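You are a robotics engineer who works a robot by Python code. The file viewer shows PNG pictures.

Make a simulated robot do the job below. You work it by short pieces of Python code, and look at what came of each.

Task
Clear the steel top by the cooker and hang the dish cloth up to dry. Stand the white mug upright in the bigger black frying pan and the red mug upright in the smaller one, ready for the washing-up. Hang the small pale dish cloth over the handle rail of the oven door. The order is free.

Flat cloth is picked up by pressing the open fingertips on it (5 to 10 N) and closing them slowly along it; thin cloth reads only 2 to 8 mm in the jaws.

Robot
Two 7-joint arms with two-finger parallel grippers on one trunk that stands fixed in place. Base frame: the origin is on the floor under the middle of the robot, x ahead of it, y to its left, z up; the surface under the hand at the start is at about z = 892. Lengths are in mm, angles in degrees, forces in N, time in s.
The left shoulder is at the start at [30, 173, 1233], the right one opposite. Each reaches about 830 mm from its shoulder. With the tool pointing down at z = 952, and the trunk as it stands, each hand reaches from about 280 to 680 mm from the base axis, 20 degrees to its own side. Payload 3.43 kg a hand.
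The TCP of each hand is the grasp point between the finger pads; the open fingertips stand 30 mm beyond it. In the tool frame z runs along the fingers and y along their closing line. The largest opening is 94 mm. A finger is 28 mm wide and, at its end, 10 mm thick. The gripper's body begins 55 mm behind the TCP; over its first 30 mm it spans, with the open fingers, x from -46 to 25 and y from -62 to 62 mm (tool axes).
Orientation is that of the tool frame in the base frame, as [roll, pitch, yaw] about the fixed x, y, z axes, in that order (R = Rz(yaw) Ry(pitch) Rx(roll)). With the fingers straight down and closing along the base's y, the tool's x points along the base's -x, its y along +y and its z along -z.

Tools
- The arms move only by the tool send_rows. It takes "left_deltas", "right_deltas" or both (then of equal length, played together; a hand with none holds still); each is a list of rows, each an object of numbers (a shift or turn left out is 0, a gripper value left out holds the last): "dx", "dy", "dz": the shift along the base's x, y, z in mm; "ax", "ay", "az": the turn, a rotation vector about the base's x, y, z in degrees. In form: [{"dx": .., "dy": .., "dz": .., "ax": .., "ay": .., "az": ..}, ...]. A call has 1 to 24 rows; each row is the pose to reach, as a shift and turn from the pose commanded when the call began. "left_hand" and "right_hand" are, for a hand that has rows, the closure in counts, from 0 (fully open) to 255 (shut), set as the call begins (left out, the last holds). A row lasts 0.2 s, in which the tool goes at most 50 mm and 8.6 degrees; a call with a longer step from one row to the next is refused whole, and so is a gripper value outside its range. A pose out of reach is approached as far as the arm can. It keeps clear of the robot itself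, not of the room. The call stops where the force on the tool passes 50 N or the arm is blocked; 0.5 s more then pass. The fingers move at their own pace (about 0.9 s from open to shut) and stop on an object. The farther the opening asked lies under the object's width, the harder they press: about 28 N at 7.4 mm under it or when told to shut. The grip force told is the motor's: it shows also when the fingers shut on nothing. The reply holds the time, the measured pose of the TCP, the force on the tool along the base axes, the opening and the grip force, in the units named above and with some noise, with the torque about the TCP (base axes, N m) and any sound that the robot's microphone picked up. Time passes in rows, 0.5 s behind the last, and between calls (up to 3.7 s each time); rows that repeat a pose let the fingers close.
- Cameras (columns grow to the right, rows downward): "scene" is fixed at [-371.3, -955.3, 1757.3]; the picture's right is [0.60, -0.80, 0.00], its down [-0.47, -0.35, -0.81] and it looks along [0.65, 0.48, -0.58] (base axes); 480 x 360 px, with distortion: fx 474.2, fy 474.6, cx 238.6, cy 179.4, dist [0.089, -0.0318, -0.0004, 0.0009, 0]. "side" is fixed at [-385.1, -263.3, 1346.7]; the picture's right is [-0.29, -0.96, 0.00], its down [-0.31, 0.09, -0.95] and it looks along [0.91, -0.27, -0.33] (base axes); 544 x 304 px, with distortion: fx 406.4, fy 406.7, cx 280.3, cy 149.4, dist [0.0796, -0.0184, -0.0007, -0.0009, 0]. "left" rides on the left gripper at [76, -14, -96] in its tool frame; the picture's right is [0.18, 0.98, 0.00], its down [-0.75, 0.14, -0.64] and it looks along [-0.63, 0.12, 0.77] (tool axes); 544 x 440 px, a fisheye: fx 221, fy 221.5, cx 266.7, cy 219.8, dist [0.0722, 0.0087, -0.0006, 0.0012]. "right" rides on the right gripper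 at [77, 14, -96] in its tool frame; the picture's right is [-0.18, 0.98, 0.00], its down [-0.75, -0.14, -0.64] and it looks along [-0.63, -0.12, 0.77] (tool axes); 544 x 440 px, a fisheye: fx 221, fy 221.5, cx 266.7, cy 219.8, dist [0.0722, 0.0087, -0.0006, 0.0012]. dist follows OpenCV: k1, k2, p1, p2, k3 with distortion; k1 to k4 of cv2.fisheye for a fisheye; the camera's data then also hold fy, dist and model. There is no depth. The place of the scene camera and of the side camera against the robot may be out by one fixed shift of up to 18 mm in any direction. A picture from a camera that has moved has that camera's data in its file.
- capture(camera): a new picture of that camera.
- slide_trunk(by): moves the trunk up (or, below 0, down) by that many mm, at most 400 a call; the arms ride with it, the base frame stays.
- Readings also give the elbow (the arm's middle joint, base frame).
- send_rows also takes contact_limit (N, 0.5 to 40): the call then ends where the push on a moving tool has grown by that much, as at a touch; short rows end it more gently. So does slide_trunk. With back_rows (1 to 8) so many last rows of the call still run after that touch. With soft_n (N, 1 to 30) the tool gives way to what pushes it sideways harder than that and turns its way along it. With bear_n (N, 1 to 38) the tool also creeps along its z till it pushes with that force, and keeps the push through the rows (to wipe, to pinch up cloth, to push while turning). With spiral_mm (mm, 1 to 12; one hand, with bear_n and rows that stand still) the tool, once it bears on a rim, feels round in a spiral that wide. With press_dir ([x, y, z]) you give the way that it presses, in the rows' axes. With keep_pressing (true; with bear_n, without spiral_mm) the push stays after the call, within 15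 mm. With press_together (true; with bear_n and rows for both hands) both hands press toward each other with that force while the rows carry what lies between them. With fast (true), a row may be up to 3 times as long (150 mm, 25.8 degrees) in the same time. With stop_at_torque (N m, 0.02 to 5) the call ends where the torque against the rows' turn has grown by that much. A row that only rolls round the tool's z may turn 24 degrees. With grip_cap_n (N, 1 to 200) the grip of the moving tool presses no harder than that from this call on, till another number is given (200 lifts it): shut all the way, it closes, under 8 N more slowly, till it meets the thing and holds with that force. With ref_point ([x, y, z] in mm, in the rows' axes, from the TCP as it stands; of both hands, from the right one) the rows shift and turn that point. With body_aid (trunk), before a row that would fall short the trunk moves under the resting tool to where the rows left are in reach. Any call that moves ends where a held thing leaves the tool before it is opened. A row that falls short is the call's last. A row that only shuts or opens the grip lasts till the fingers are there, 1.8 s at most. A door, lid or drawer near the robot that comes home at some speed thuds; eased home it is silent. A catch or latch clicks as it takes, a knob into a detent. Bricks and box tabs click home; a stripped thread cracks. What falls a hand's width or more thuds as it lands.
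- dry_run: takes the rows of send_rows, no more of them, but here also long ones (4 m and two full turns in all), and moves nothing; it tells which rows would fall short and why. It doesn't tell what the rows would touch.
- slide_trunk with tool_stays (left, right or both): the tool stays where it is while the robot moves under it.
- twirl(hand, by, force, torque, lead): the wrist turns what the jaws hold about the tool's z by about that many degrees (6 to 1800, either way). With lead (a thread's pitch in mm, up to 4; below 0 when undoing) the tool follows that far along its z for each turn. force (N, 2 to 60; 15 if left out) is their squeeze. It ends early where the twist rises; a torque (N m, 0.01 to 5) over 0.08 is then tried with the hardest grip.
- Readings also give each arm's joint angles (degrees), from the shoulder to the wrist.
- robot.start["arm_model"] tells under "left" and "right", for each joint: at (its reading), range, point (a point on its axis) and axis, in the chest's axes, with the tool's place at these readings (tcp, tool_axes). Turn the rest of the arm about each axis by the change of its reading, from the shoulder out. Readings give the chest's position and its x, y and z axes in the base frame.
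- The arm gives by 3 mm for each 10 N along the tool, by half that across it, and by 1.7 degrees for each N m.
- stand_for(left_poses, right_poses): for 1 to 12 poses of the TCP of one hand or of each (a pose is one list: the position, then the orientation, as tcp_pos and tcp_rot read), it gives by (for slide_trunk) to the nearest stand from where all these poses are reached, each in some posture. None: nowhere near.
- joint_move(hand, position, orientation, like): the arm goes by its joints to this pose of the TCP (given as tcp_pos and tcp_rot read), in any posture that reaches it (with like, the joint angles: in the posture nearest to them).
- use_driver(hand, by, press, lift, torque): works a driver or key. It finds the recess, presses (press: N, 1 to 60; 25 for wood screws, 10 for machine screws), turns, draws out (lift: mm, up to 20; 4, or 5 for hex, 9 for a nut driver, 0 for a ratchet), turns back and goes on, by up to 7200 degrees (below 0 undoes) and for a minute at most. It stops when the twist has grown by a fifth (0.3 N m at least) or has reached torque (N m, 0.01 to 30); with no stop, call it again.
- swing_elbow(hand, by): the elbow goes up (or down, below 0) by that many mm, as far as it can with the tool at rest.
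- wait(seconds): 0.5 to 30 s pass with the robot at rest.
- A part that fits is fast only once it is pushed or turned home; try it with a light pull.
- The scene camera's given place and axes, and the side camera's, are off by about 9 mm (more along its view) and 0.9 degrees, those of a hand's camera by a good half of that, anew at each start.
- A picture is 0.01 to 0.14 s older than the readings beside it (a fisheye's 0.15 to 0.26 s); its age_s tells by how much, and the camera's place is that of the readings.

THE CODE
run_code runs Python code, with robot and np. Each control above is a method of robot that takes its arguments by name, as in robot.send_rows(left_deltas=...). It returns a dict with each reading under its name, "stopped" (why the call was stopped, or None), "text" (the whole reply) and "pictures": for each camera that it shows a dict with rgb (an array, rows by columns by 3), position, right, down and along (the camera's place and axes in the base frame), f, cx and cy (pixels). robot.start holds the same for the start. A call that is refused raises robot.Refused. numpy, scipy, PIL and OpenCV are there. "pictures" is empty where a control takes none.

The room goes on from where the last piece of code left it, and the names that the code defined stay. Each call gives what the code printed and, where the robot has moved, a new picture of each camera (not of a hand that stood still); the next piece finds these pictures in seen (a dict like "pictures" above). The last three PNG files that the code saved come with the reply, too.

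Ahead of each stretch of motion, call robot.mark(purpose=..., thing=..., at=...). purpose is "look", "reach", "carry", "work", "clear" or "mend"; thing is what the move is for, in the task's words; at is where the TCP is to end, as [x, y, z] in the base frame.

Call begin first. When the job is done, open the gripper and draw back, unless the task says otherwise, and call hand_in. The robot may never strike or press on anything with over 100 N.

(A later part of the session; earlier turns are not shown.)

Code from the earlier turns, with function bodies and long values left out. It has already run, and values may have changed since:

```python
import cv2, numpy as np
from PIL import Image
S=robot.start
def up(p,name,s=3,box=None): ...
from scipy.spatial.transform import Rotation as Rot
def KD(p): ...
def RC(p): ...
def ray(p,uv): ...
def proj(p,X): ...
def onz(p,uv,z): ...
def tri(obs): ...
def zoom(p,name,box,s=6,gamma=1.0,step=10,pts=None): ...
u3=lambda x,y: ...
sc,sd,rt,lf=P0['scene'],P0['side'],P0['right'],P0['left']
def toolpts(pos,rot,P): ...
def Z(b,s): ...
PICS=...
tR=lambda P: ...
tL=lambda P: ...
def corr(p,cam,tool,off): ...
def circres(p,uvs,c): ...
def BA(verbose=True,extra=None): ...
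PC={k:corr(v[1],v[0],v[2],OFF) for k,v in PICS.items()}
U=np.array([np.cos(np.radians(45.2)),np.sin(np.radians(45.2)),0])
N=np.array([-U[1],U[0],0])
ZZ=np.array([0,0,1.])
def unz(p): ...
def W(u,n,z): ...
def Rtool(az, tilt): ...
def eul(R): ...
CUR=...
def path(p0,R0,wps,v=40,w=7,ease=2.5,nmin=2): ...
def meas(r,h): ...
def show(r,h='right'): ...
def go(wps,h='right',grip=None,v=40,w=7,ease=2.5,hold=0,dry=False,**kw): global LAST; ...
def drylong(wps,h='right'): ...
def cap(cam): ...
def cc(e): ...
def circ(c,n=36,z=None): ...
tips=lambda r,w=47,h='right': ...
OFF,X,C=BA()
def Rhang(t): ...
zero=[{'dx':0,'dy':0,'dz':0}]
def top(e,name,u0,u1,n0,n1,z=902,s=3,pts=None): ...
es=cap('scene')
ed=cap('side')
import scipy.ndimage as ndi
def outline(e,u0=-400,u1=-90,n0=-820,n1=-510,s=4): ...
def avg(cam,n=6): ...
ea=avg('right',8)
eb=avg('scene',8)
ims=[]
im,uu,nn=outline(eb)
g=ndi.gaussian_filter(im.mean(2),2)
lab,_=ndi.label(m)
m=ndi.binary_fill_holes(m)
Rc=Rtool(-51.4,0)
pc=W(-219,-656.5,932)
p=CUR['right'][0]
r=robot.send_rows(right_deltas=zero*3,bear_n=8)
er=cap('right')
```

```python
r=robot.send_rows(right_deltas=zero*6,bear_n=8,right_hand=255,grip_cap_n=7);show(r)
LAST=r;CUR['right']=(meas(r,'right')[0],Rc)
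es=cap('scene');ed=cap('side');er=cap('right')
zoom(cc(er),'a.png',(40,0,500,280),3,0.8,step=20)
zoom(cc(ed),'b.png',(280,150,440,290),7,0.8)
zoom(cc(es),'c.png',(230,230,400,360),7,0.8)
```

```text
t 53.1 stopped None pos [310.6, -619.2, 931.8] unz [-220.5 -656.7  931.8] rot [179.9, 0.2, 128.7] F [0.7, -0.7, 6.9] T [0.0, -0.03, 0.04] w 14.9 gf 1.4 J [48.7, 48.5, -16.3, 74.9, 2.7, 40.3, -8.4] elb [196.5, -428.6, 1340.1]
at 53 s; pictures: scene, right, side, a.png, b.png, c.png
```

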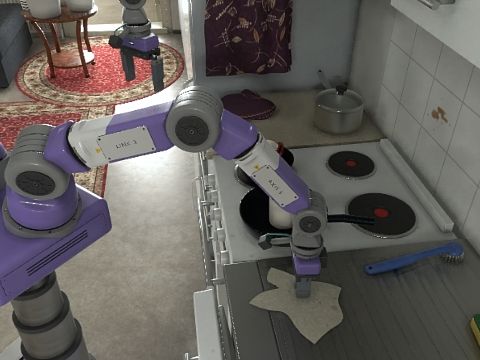

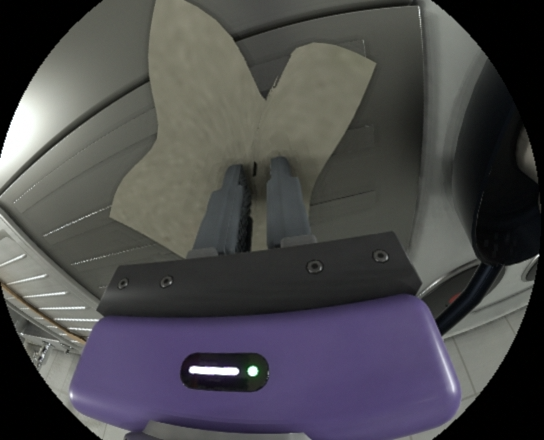

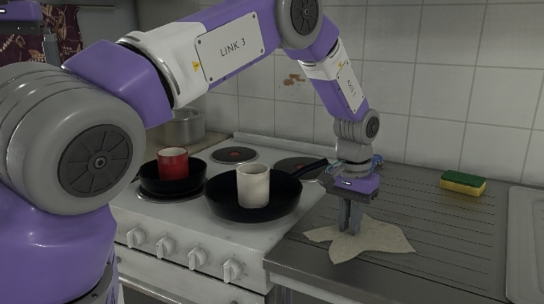

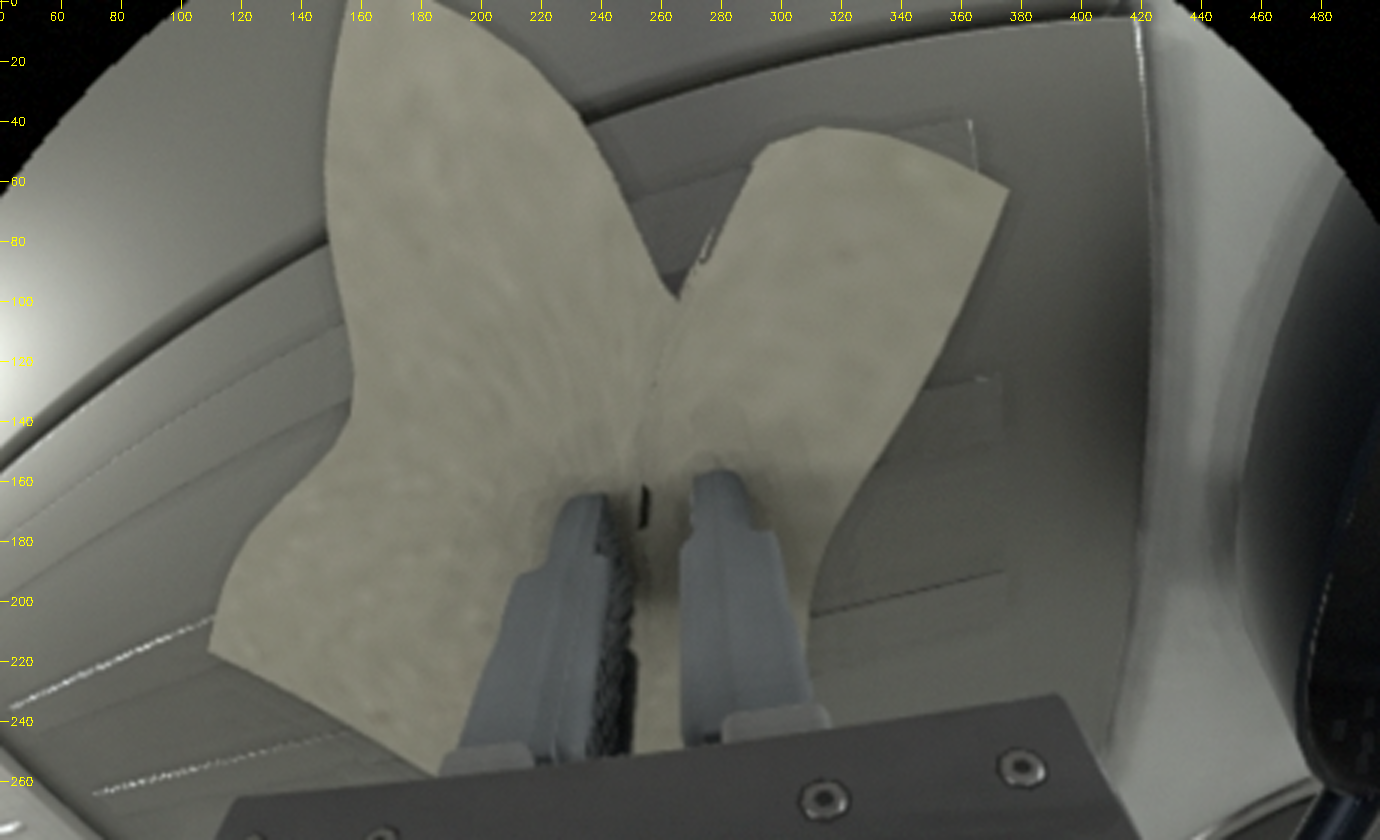

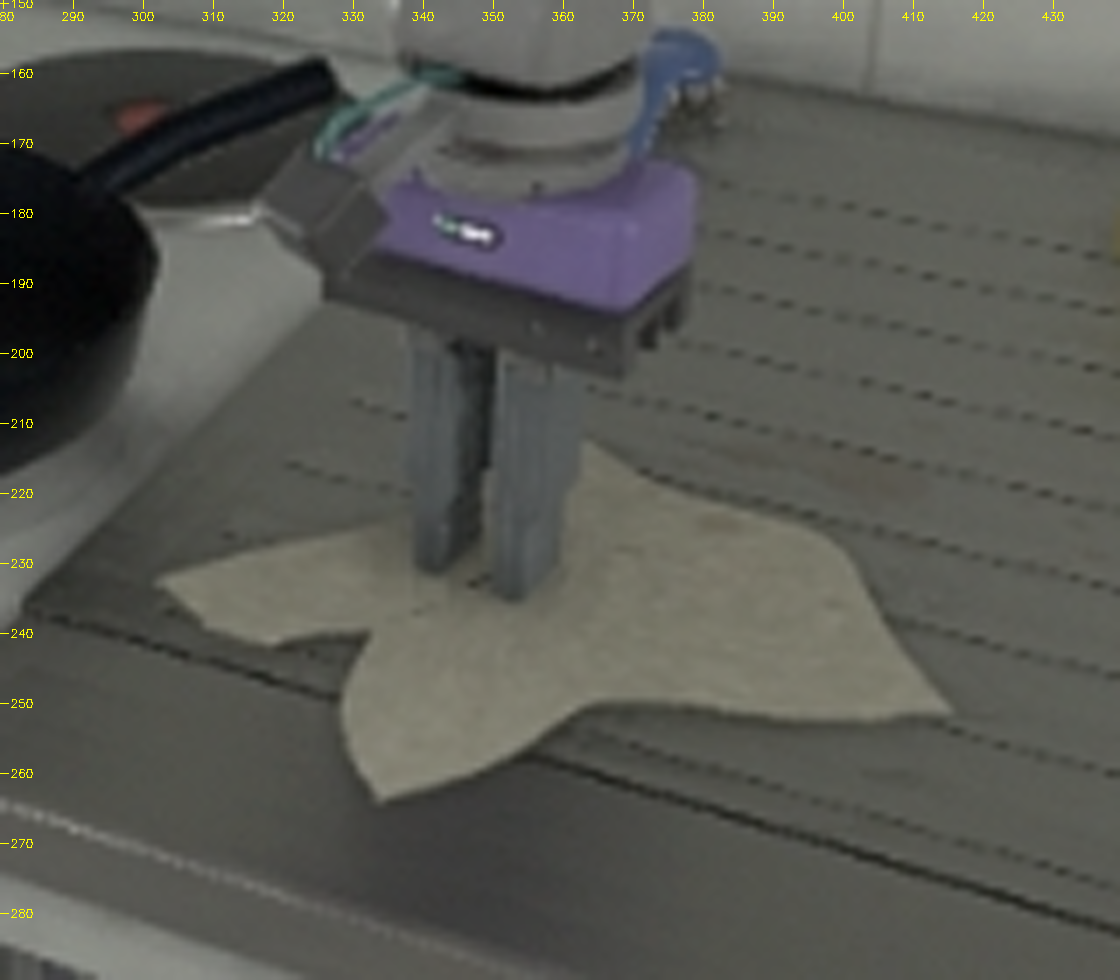

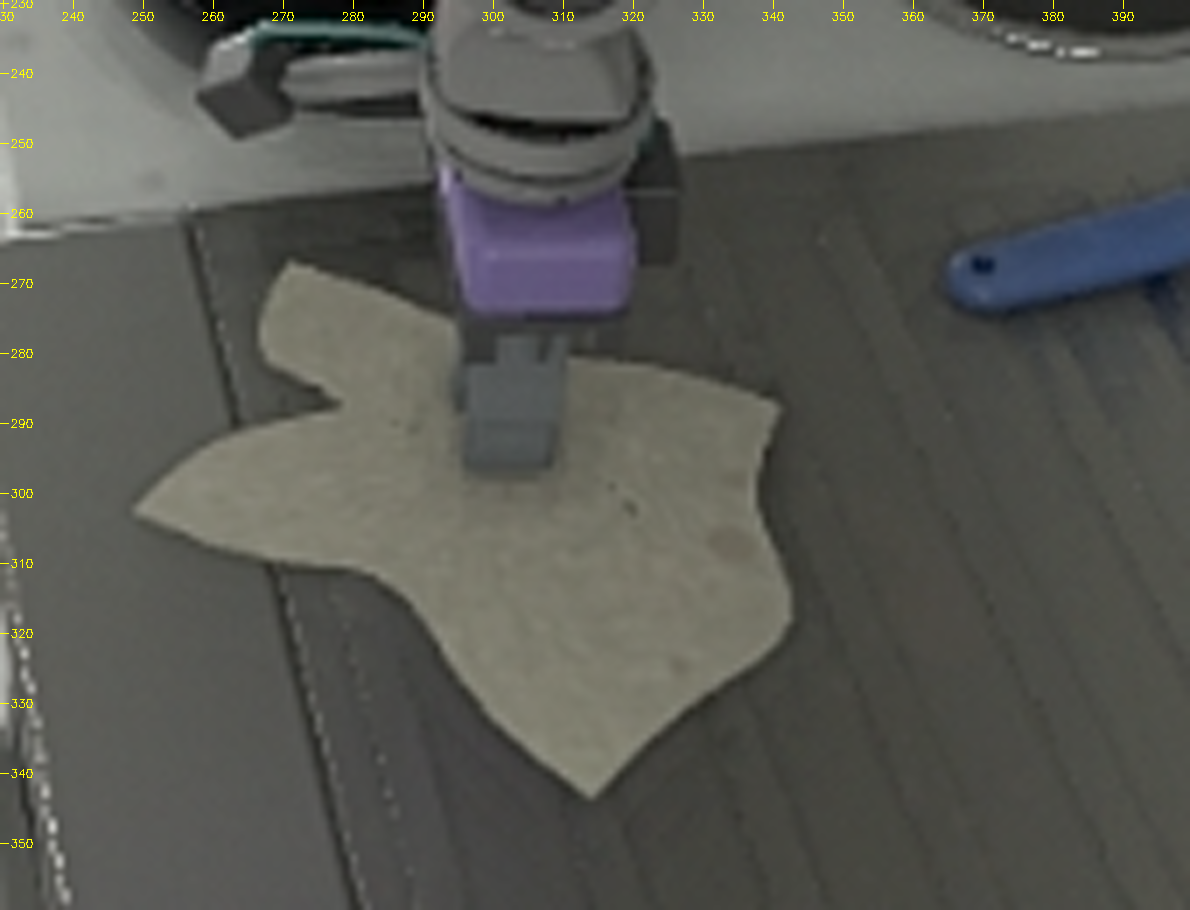

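```python
r=robot.send_rows(right_deltas=zero*4,bear_n=8,right_hand=255,grip_cap_n=7);show(r)
LAST=r;CUR['right']=(meas(r,'right')[0],Rc)
es=cap('scene');ed=cap('side');er=cap('right')
zoom(cc(er),'a.png',(140,60,380,260),6,0.8,step=20)
zoom(cc(ed),'b.png',(280,150,440,290),7,0.8)
im=np.hstack([top(x,None,-400,-90,-840,-490,s=2.5,pts=tips(r,0)) for x in (es,er)]);Image.fromarray(im).save('c.png')
```

```text
t 54.2 stopped None pos [310.4, -619.5, 931.9] unz [-220.9 -656.8  931.9] rot [-179.9, 0.4, 128.7] F [-1.2, 0.4, 9.2] T [0.04, 0.08, 0.01] w 0.1 gf 4.5 J [48.6, 48.6, -16.5, 74.8, 2.6, 40.4, -8.2] elb [199.5, -428.3, 1341.7]
at 54 s; pictures: scene, right, side, a.png, b.png, c.png
```

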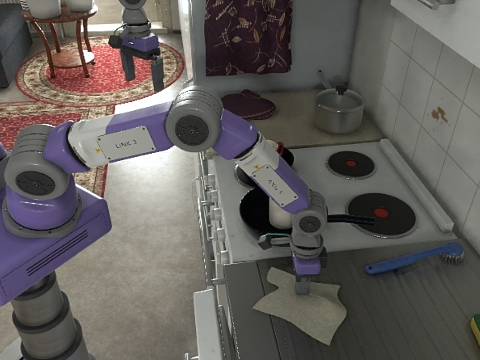

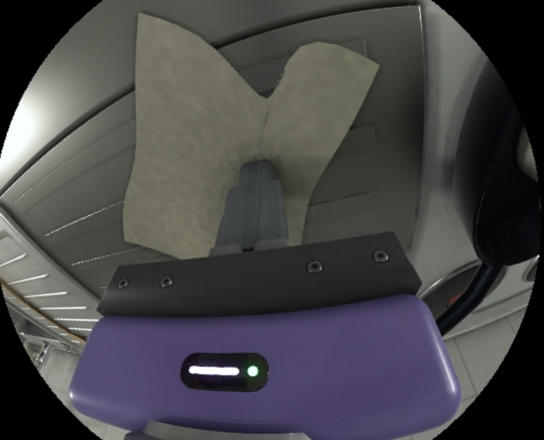

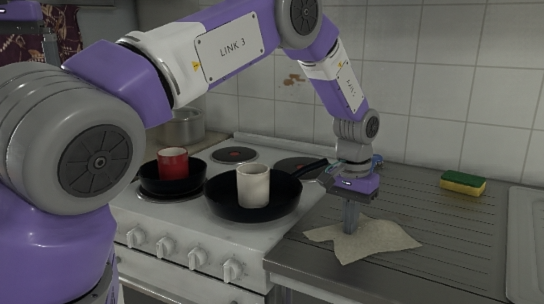

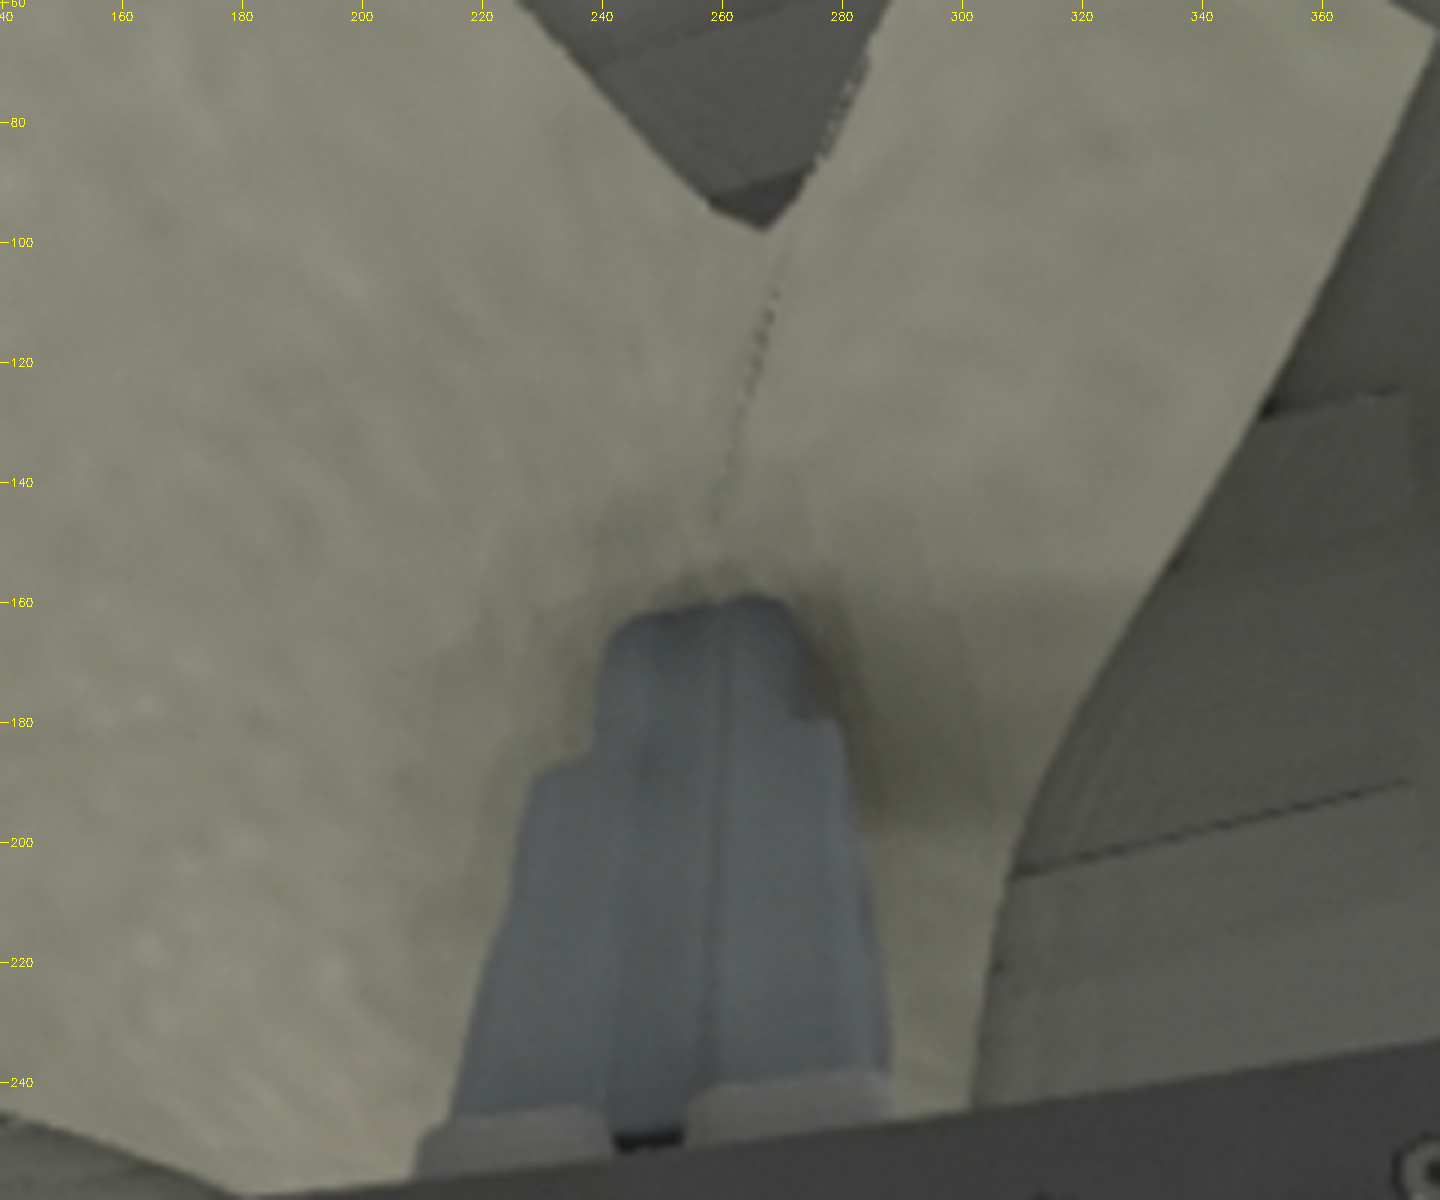

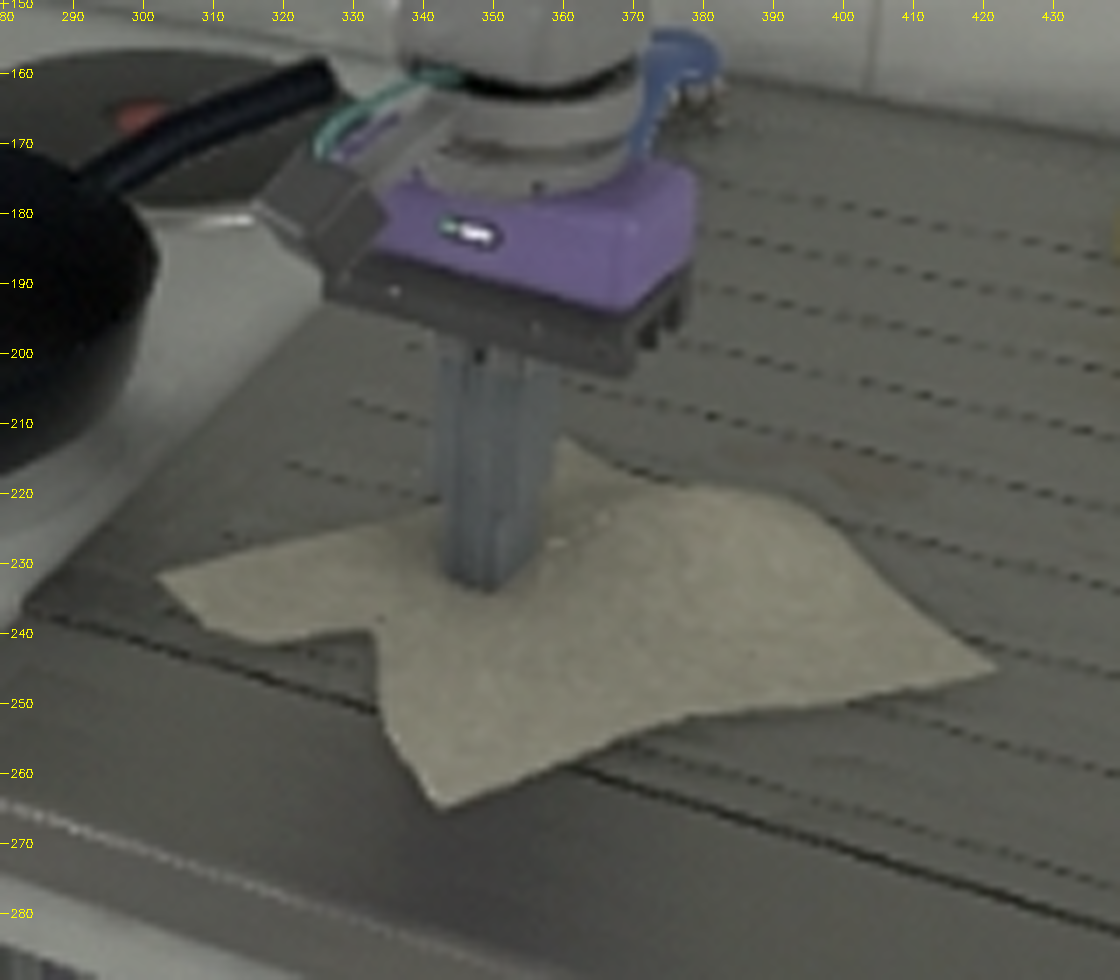

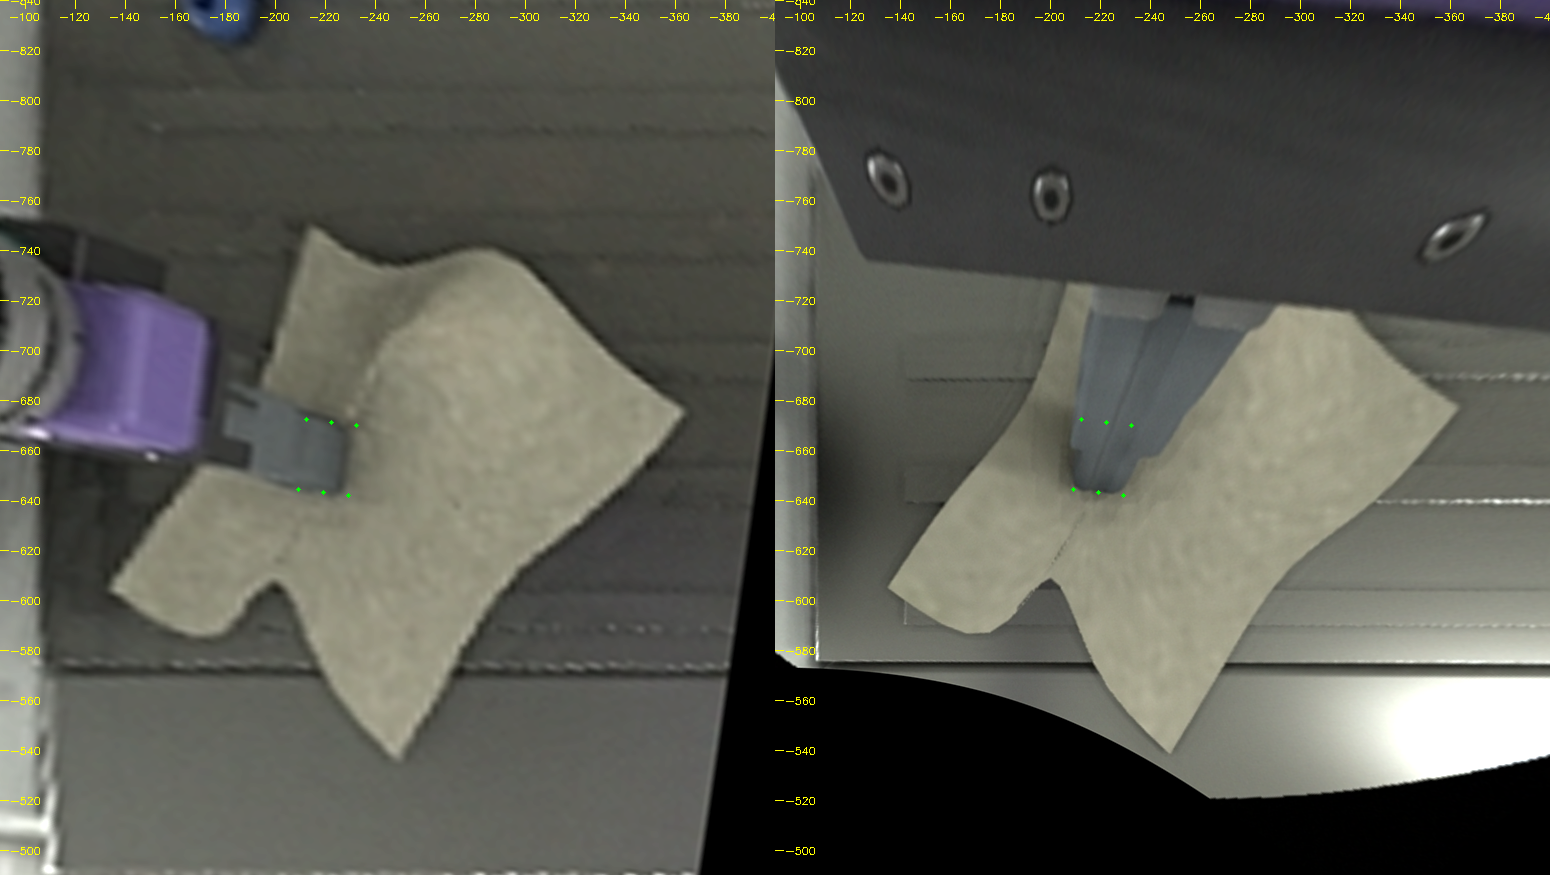

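```python
p=CUR['right'][0]
robot.mark(purpose='mend',thing='dish cloth',at=list(map(float,p+[0,0,30])))
r=go([(p+[0,0,30],Rc)],v=12,ease=1.5)
es=avg('scene',4);ed=avg('side',4);er=cap('right')
zoom(cc(es),'a.png',(230,230,400,360),7,0.8)
zoom(cc(ed),'b.png',(280,150,440,290),7,0.8)
im=np.hstack([top(x,None,-400,-90,-840,-490,s=2,pts=tips(r,0)) for x in (es,ed,er)]);Image.fromarray(im).save('c.png')
```

```text
clock: 55.3
left_tcp_pos: [427.2, -45.8, 1244.6]
left_tcp_rot: [-180.0, 0.0, -180.0]
left_ft_force: [-0.8, -0.1, 0.4]
left_ft_torque: [0.0, -0.04, 0.0]
left_grip_width: 93.7
left_finger_force: 0.1
left_joint angles: [-34.4, 34.1, 1.1, 86.1, -17.7, 72.6, 42.6]
left_elbow: [204.2, 145.9, 1506.2]
right_tcp_pos: [308.8, -619.0, 936.4]
right_tcp_rot: [180.0, 0.2, 128.6]
right_ft_force: [0.3, -0.1, 0.2]
right_ft_torque: [-0.02, -0.02, 0.0]
right_grip_width: 0.1
right_finger_force: 4.7
right_joint angles: [48.5, 47.5, -16.5, 75.8, 2.5, 40.6, -8.3]
right_elbow: [197.7, -429.9, 1343.8]
right joints allow a turn about the tool's z of: [210.0, -200.0]
trunk travel left (down, up): [-350.0, 60.0]
chest position: [0.1, 0.3, 1234.5]
chest axes: [[1.0, 0.0, -0.0002], [0.0, 1.0, 0.0004], [0.0002, -0.0004, 1.0]]
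stopped in row 4 (right hand): the held thing left the tool; the commanded pose is now the measured one
t 55.3 stopped stopped in row 4 (right hand): the held thing left the tool; the commanded pose is now the measured one pos [308.8, -619.0, 936.4] unz [-221.6 -655.3  936.4] rot [180.0, 0.2, 128.6] F [0.3, -0.1, 0.2] T [-0.02, -0.02, 0.0] w 0.1 gf 4.7 J [48.5, 47.5, -16.5, 75.8, 2.5, 40.6, -8.3] elb [197.7, -429.9, 1343.8]
at 55 s; pictures: scene, right, side, a.png, b.png, c.png
```

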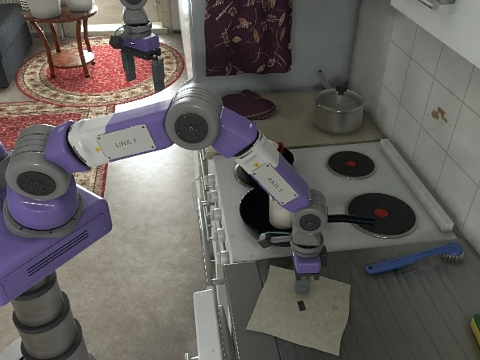

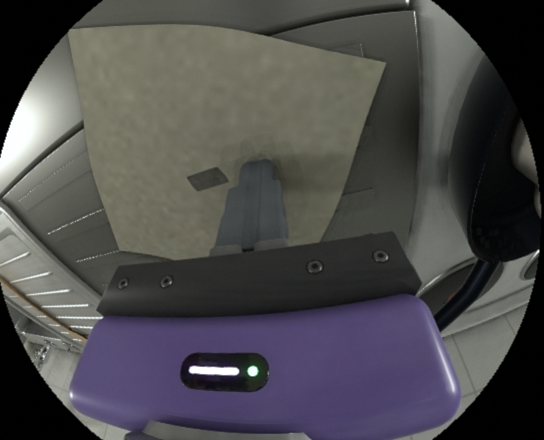

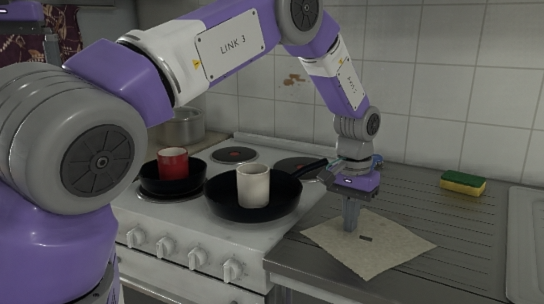

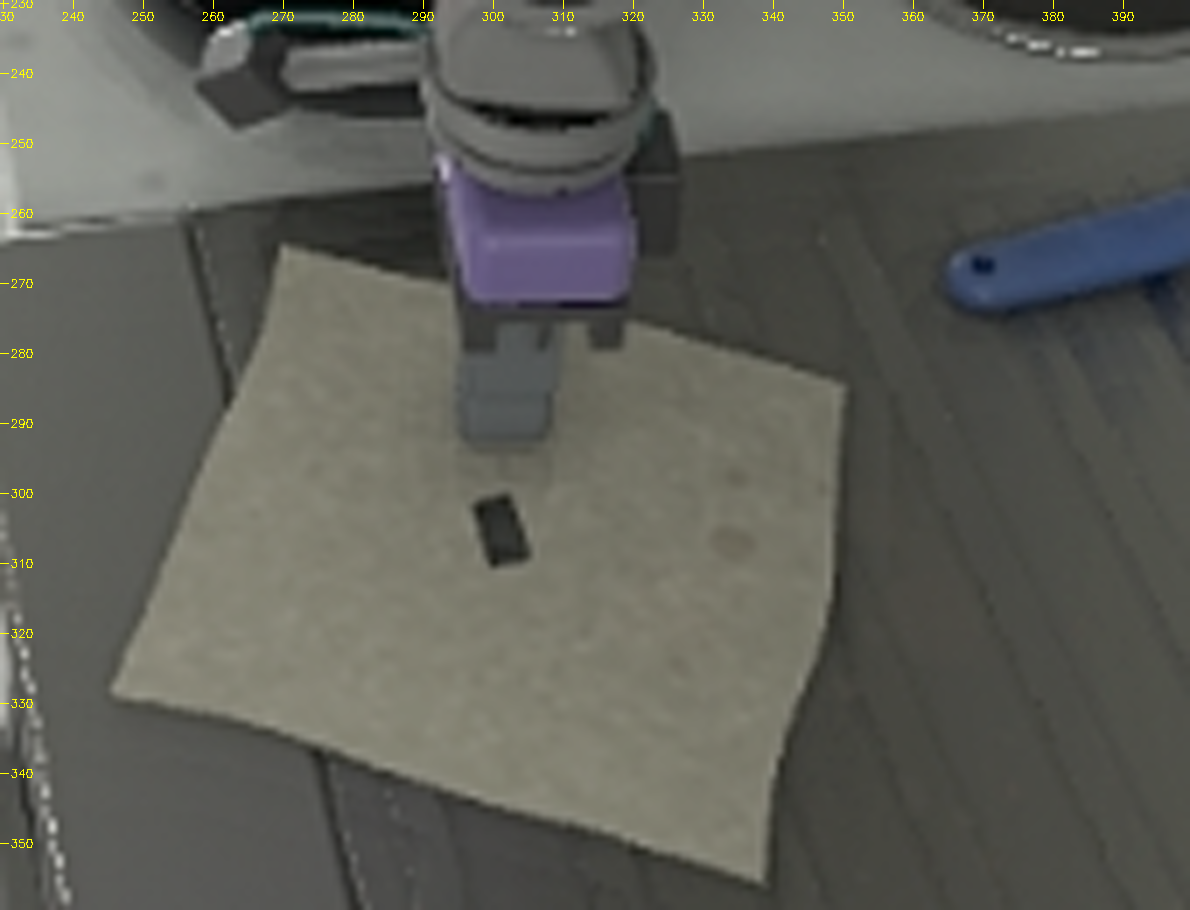

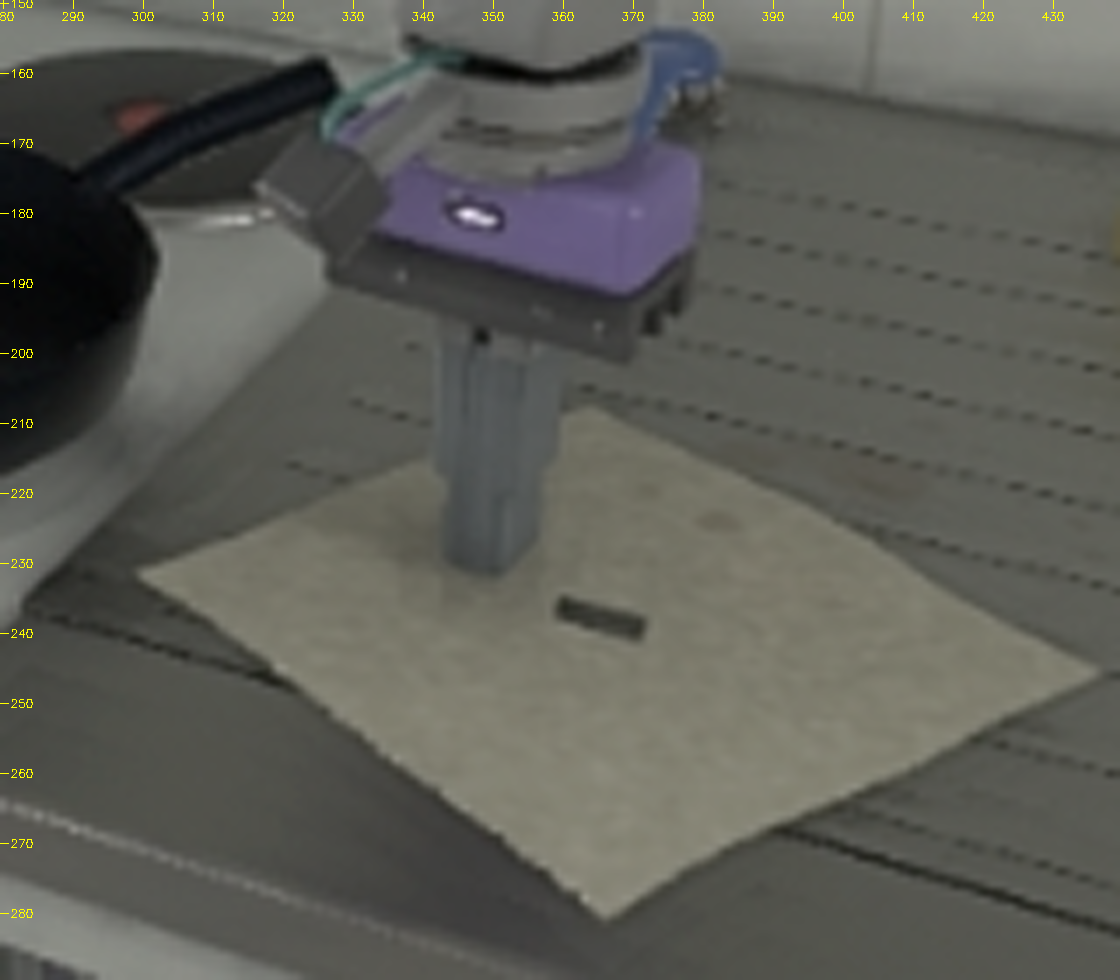

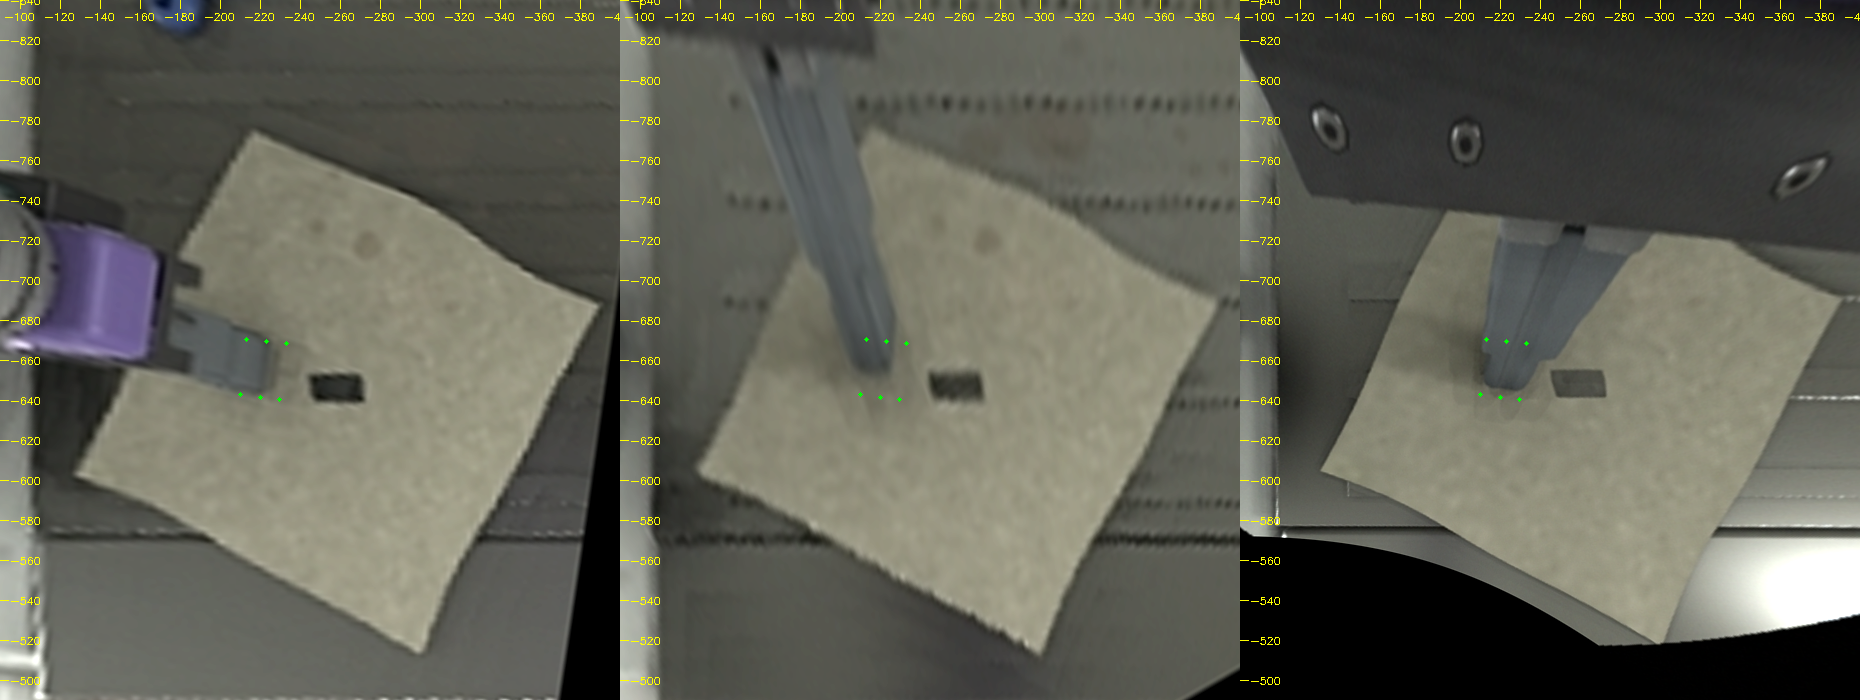

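```python
zoom(PC['rt'],'a.png',(170,0,330,80),9,0.8)
zoom(cc(es),'b.png',(170,250,270,360),9,0.8)
zoom(cc(ed),'c.png',(230,230,430,304),7,0.7)
```

```text
at 55 s; pictures: a.png, b.png, c.png
```

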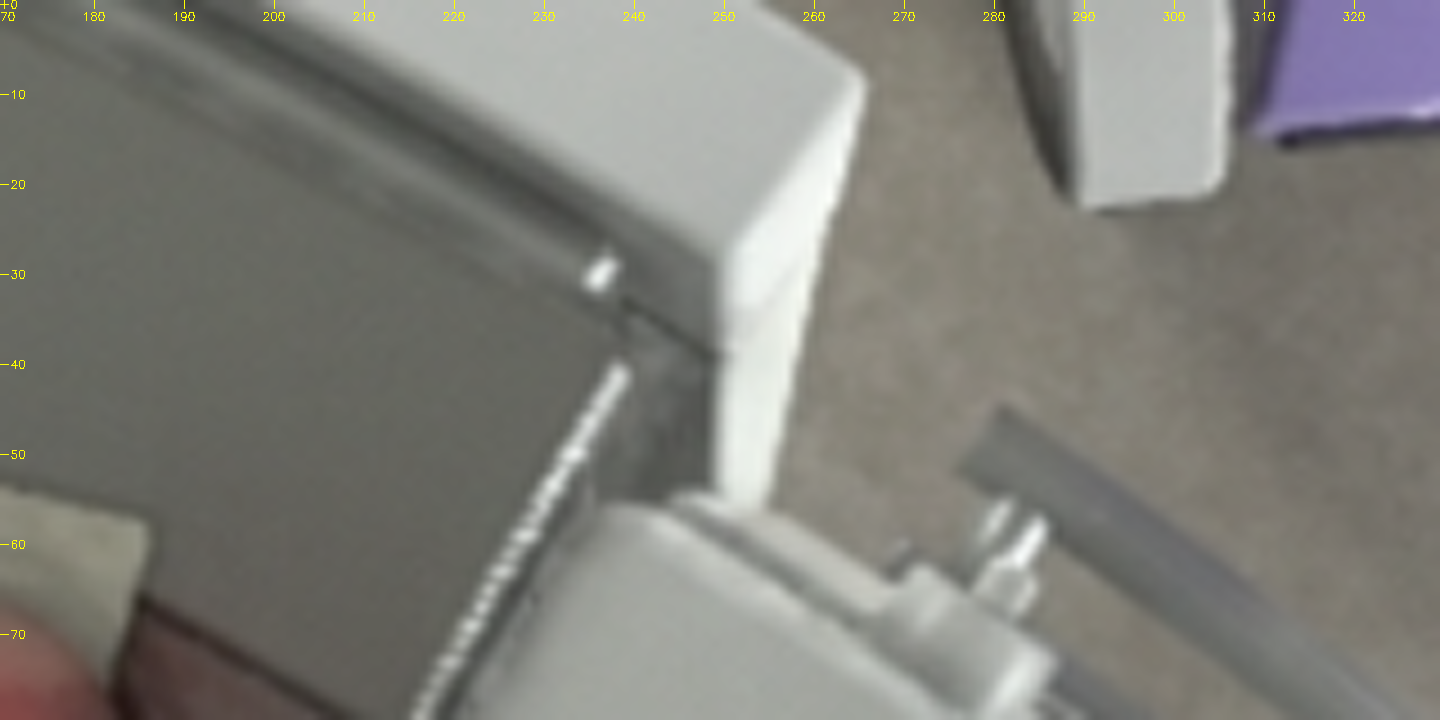

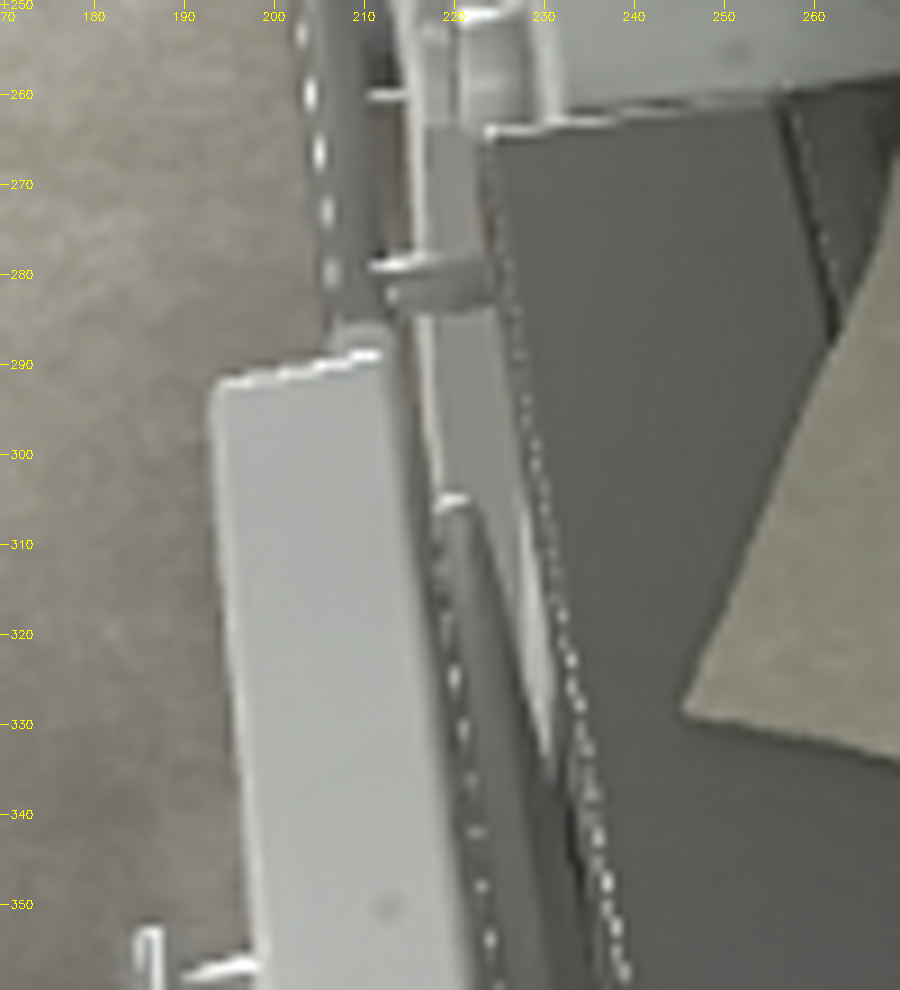

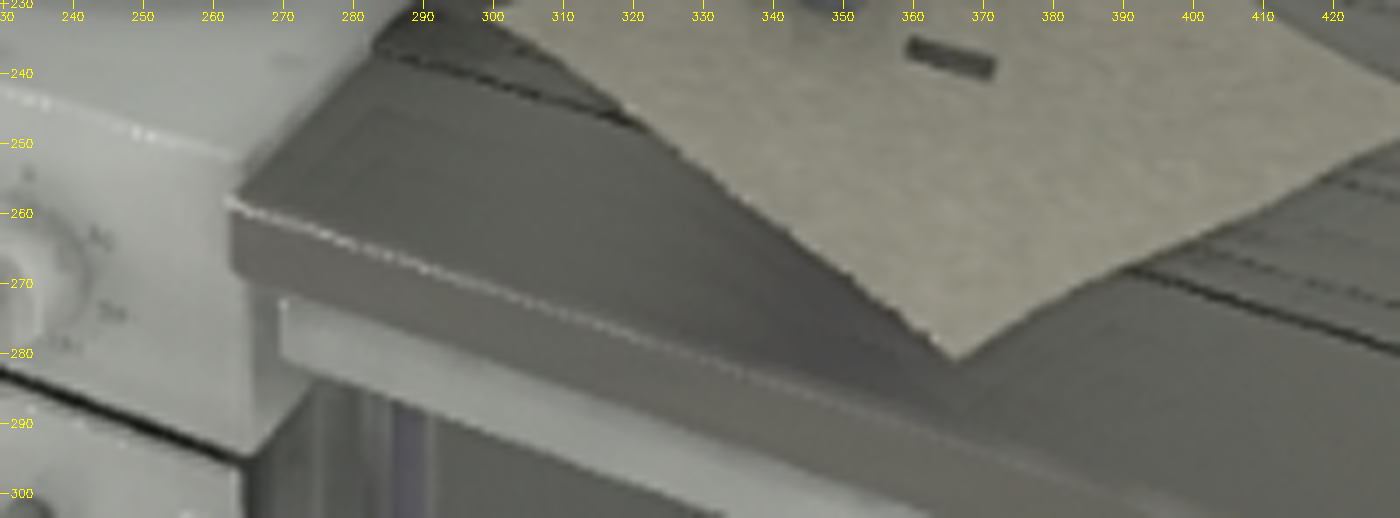

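```python
za=Z((170,0),9);zb=Z((170,250),9);zc=Z((230,230),7)
rt0=corr(rt,'right',PICS['rt'][2],OFF);sc0=cc(es);sd0=cc(ed)
for nm,o in {'white outer':[(rt0,za(866,80)),(sc0,zb(212,385))],'white inner':[(rt0,za(720,252)),(sc0,zb(388,355))],'bar end':[(rt0,za(603,268)),(sc0,zb(452,500))],'corner':[(rt0,za(632,345)),(sc0,zb(483,130)),(sd0,zc(228,200))]}.items():
    h,e=tri(o);print(nm,unz(h),e)
print('front edge',[unz(onz(sc0,zb(*q),899)) for q in[(483,130),(530,450),(575,690),(626,975)]],[unz(onz(sd0,zc(*q),899)) for q in[(228,200),(650,345),(1100,495)]])
def onn(p,uv,n):
    d=ray(p,uv);o=np.array(p['position']);return o+d*(n-o@N)/(d@N)
print('lower lip',unz(onn(sd0,zc(232,265),-490)),unz(onn(sd0,zc(700,430),-490)))
print('white strip',unz(onn(sd0,zc(282,300),-490)),unz(onn(sd0,zc(282,355),-490)))
for t in (60,75,90):
    Rs=Rhang(t);print(t,eul(Rs))
    tip=W(-230,-484,897)
    drylong([(W(-230,-520,960),Rtool(0,0)),(W(-230,-400,980),Rhang(t/2)),(tip-Rs[:,2]*90,Rs),(tip-Rs[:,2]*30,Rs),(W(-230,-430,1100),Rs),(W(155,-380,1000),Rs),(W(155,-440,960),Rs),(W(155,-430,820),Rs),(W(155,-370,770),Rs)])
```

```text
white outer [-109.3 -412.5  813.5] [array([ 0.1, -0.1]), array([0.1, 0. ])]
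white inner [-113.6 -461.   822.3] [array([-0.2,  0.3]), array([-0.3, -0. ])]
bar end [-138.2 -475.4  787.9] [array([-0.2,  0.3]), array([-0.3,  0. ])]
corner [-107.3 -488.7  899.5] [array([-0.2,  0.9]), array([-0.7,  0.3]), array([ 0.2, -0.4])]
front edge [array([-106. , -490.7,  899. ]), array([-216.2, -488.7,  899. ]), array([-288.3, -489.7,  899. ]), array([-363.8, -490.2,  899. ])] [array([-107.4, -488.1,  899. ]), array([-230.9, -485.4,  899. ]), array([-342.2, -485.6,  899. ])]
lower lip [-107.3 -490.   877.5] [-243.4 -490.   875.6]
white strip [-122.9 -490.   871.7] [-122.9 -490.   854.3]
60 [-120.     0.  -134.8]
right hand would fall short: row 2, 3, 4, 5, 6, 7, 8, 9 (row 2: joint 4 at its end (1 is at the shoulder); short by 29.0 mm and 13.0 degrees; another posture of the arm reaches the last pose; with body_aid the robot looks for a place from which the rows are in reach)
75 [-105.     0.  -134.8]
right hand would fall short: row 2, 3, 4, 5, 6, 7, 8, 9 (row 2: joint 4 at its end (1 is at the shoulder); short by 39.0 mm and 19.0 degrees; another posture of the arm reaches the last pose; with body_aid the robot looks for a place from which the rows are in reach)
90 [ -90.     0.  -134.8]
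right hand would fall short: row 2, 3, 4, 5, 6, 7, 8, 9 (row 2: joint 4 at its end (1 is at the shoulder); short by 47.0 mm and 24.0 degrees; the last pose is in reach with the trunk moved by -50.0 mm; with body_aid the robot looks for a place from which the rows are in reach)
at 55 s; pictures: scene, side
```

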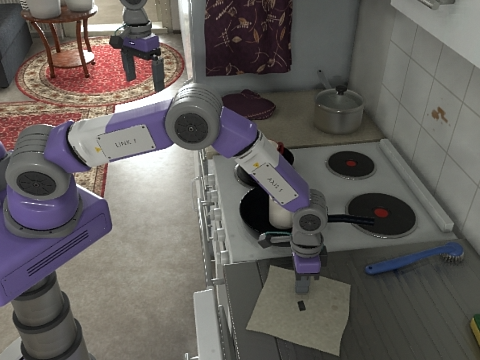

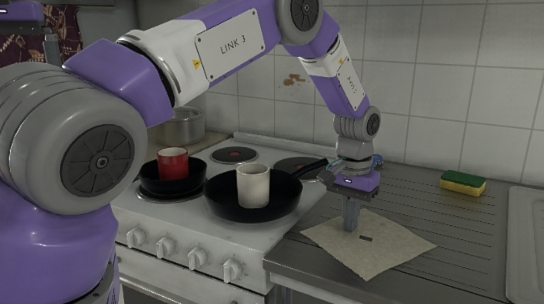

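```python
AM=S['arm_model']
def fk(q,h='right',chest=(0,0,1232.5)):
    m=AM[h];R=np.eye(3);t=np.zeros(3);pts=[];axs=[]
    for i in range(7):
        p=np.array(m['point'][i]);a=np.array(m['axis'][i]);a=a/np.linalg.norm(a)
        pts.append(R@p+t+chest);axs.append(R@a)
        Ri=Rot.from_rotvec(a*np.radians(q[i]-m['at'][i])).as_matrix()
        t=t+R@(p-Ri@p);R=R@Ri
    return R@np.array(m['tcp'])+t+chest,R@np.array(m['tool_axes']).T,np.array(pts),np.array(axs)
q0=np.array(LAST['right_joint angles']);print(fk(q0)[0],eul(fk(q0)[1]),fk(q0)[2][3])
rng=np.array(AM['right']['range'])
def ikpath(q,poses,chest=(0,0,1232.5)):
    out=[]
    for p,R in poses:
        for it in range(40):
            pp,RR,pts,axs=fk(q,chest=chest)
            e=np.r_[(p-pp)/300,Rot.from_matrix(R@RR.T).as_rotvec()]
            J=np.r_[np.cross(axs,pp-pts).T/300,axs.T]
            mid=rng.mean(1);hw=(rng[:,1]-rng[:,0])/2;x=(q-mid)/hw
            Jp=J.T@np.linalg.inv(J@J.T+1e-4*np.eye(6))
            dq=Jp@e+(np.eye(7)-Jp@J)@(-0.01*x**5)*(it<10)
            q=np.clip(q+np.degrees(np.clip(dq,-.2,.2)),rng[:,0],rng[:,1])
        out.append((q.copy(),np.linalg.norm(p-pp),pts))
    return out
def poses(p0,R0,wps,**k):
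    return [(p0+np.array([r['dx'],r['dy'],r['dz']]),Rot.from_rotvec([r['ax'],r['ay'],r['az']],degrees=True).as_matrix()@R0) for r in path(p0,R0,wps,**k)]
def slerp(R0,R1,f): return Rot.from_rotvec(Rot.from_matrix(R1@R0.T).as_rotvec()*f).as_matrix()@R0
Rd=Rtool(-24.4,0);pd=W(-275,-550,930)
for t in (60,75):
    Rs=Rhang(t);tip=W(-275,-484,897)
    wps=[(pd+[0,0,25],Rd),(W(-275,-520,965),slerp(Rd,Rs,.35)),(W(-275,-450,950),slerp(Rd,Rs,.75)),(tip-Rs[:,2]*75,Rs),(tip-Rs[:,2]*30,Rs)]
    ps_=poses(pd,Rd,wps)
    o=ikpath(q0,[(pd,Rd)]+ps_)
    print('tilt',t)
    for q,e,pts in o[::3]+[o[-1]]: print(q,round(e,1),'elbow',unz(pts[3]),'wrist',unz(pts[5]))
    drylong([(pd,Rd)]+wps)
```

```text
[ 308.4 -619.2  936.7] [180.    0.1 128.7] [ 195.1 -429.2 1344.3]
tilt 60
[ 65.2  36.2  -4.1 100.2 -11.5  25.4 -34.1] 0.0 elbow [-230.3 -397.  1388.9] wrist [-275.  -549.9 1135. ]
[ 62.9  29.5  -6.1 107.6 -15.3  20.1 -35.1] 0.0 elbow [-221.3 -378.6 1421.4] wrist [-265.4 -528.9 1165.9]
[ 49.   27.1 -24.  122.7 -26.3  -6.2 -35.6] 0.0 elbow [-189.5 -377.3 1439.6] wrist [-246.6 -465.  1158.8]
[ 40.4  32.7 -39.8 136.3 -24.9 -39.  -49.9] 0.0 elbow [-165.5 -397.7 1423.7] wrist [-240.9 -387.2 1133.8]
[ 48.7  45.3 -41.5 144.  -28.2 -75.3 -65.4] 0.0 elbow [-184.  -430.9 1358.5] wrist [-249.1 -306.9 1093.5]
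[  59.5   59.5  -40.8  142.   -35.8 -103.7  -81.9] 0.0 elbow [-221.4 -442.1 1274.4] wrist [-270.2 -249.7 1049.8]
[ 60.1  61.9 -35.9 133.6 -32.4 -99.5 -83. ] 0.0 elbow [-219.9 -444.4 1259.1] wrist [-275.  -280.4 1014.4]
[ 60.1  61.9 -35.9 133.6 -32.4 -99.5 -83. ] 0.0 elbow [-219.9 -444.4 1259.1] wrist [-275.  -280.4 1014.4]
every row is in reach
tilt 75
[ 65.2  36.2  -4.1 100.2 -11.5  25.4 -34.1] 0.0 elbow [-230.3 -397.  1388.9] wrist [-275.  -549.9 1135. ]
[ 62.1  29.3  -7.  108.3 -15.7  18.7 -33.9] 0.0 elbow [-219.2 -378.8 1422.4] wrist [-263.6 -526.6 1165.5]
[ 42.8  28.8 -31.  124.4 -24.8 -11.8 -32.6] 0.0 elbow [-173.1 -384.7 1437.3] wrist [-240.7 -458.1 1154.7]
[ 36.2  36.9 -43.6 137.5 -20.  -47.4 -46.4] 0.0 elbow [-147.  -411.  1410.3] wrist [-231.9 -381.  1124.4]
[ 46.2  52.  -42.3 144.  -20.4 -87.2 -59.3] 0.0 elbow [-166.8 -446.9 1326.9] wrist [-238.4 -300.  1075.8]
[  64.9   65.2  -33.5  138.8  -30.2 -115.   -81.5] 0.9 elbow [-239.  -437.4 1236.6] wrist [-259.4 -238.  1013.8]
[  79.6   67.   -19.1  127.1  -41.7 -110.6  -99.3] 0.0 elbow [-298.3 -401.1 1216.7] wrist [-275.  -249.4  959.2]
[  79.8   66.5  -17.9  126.3  -41.3 -108.9  -99.3] 0.0 elbow [-298.7 -401.  1219.5] wrist [-275.  -257.   957.7]
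every row is in reach
at 55 s; pictures: scene, side
```

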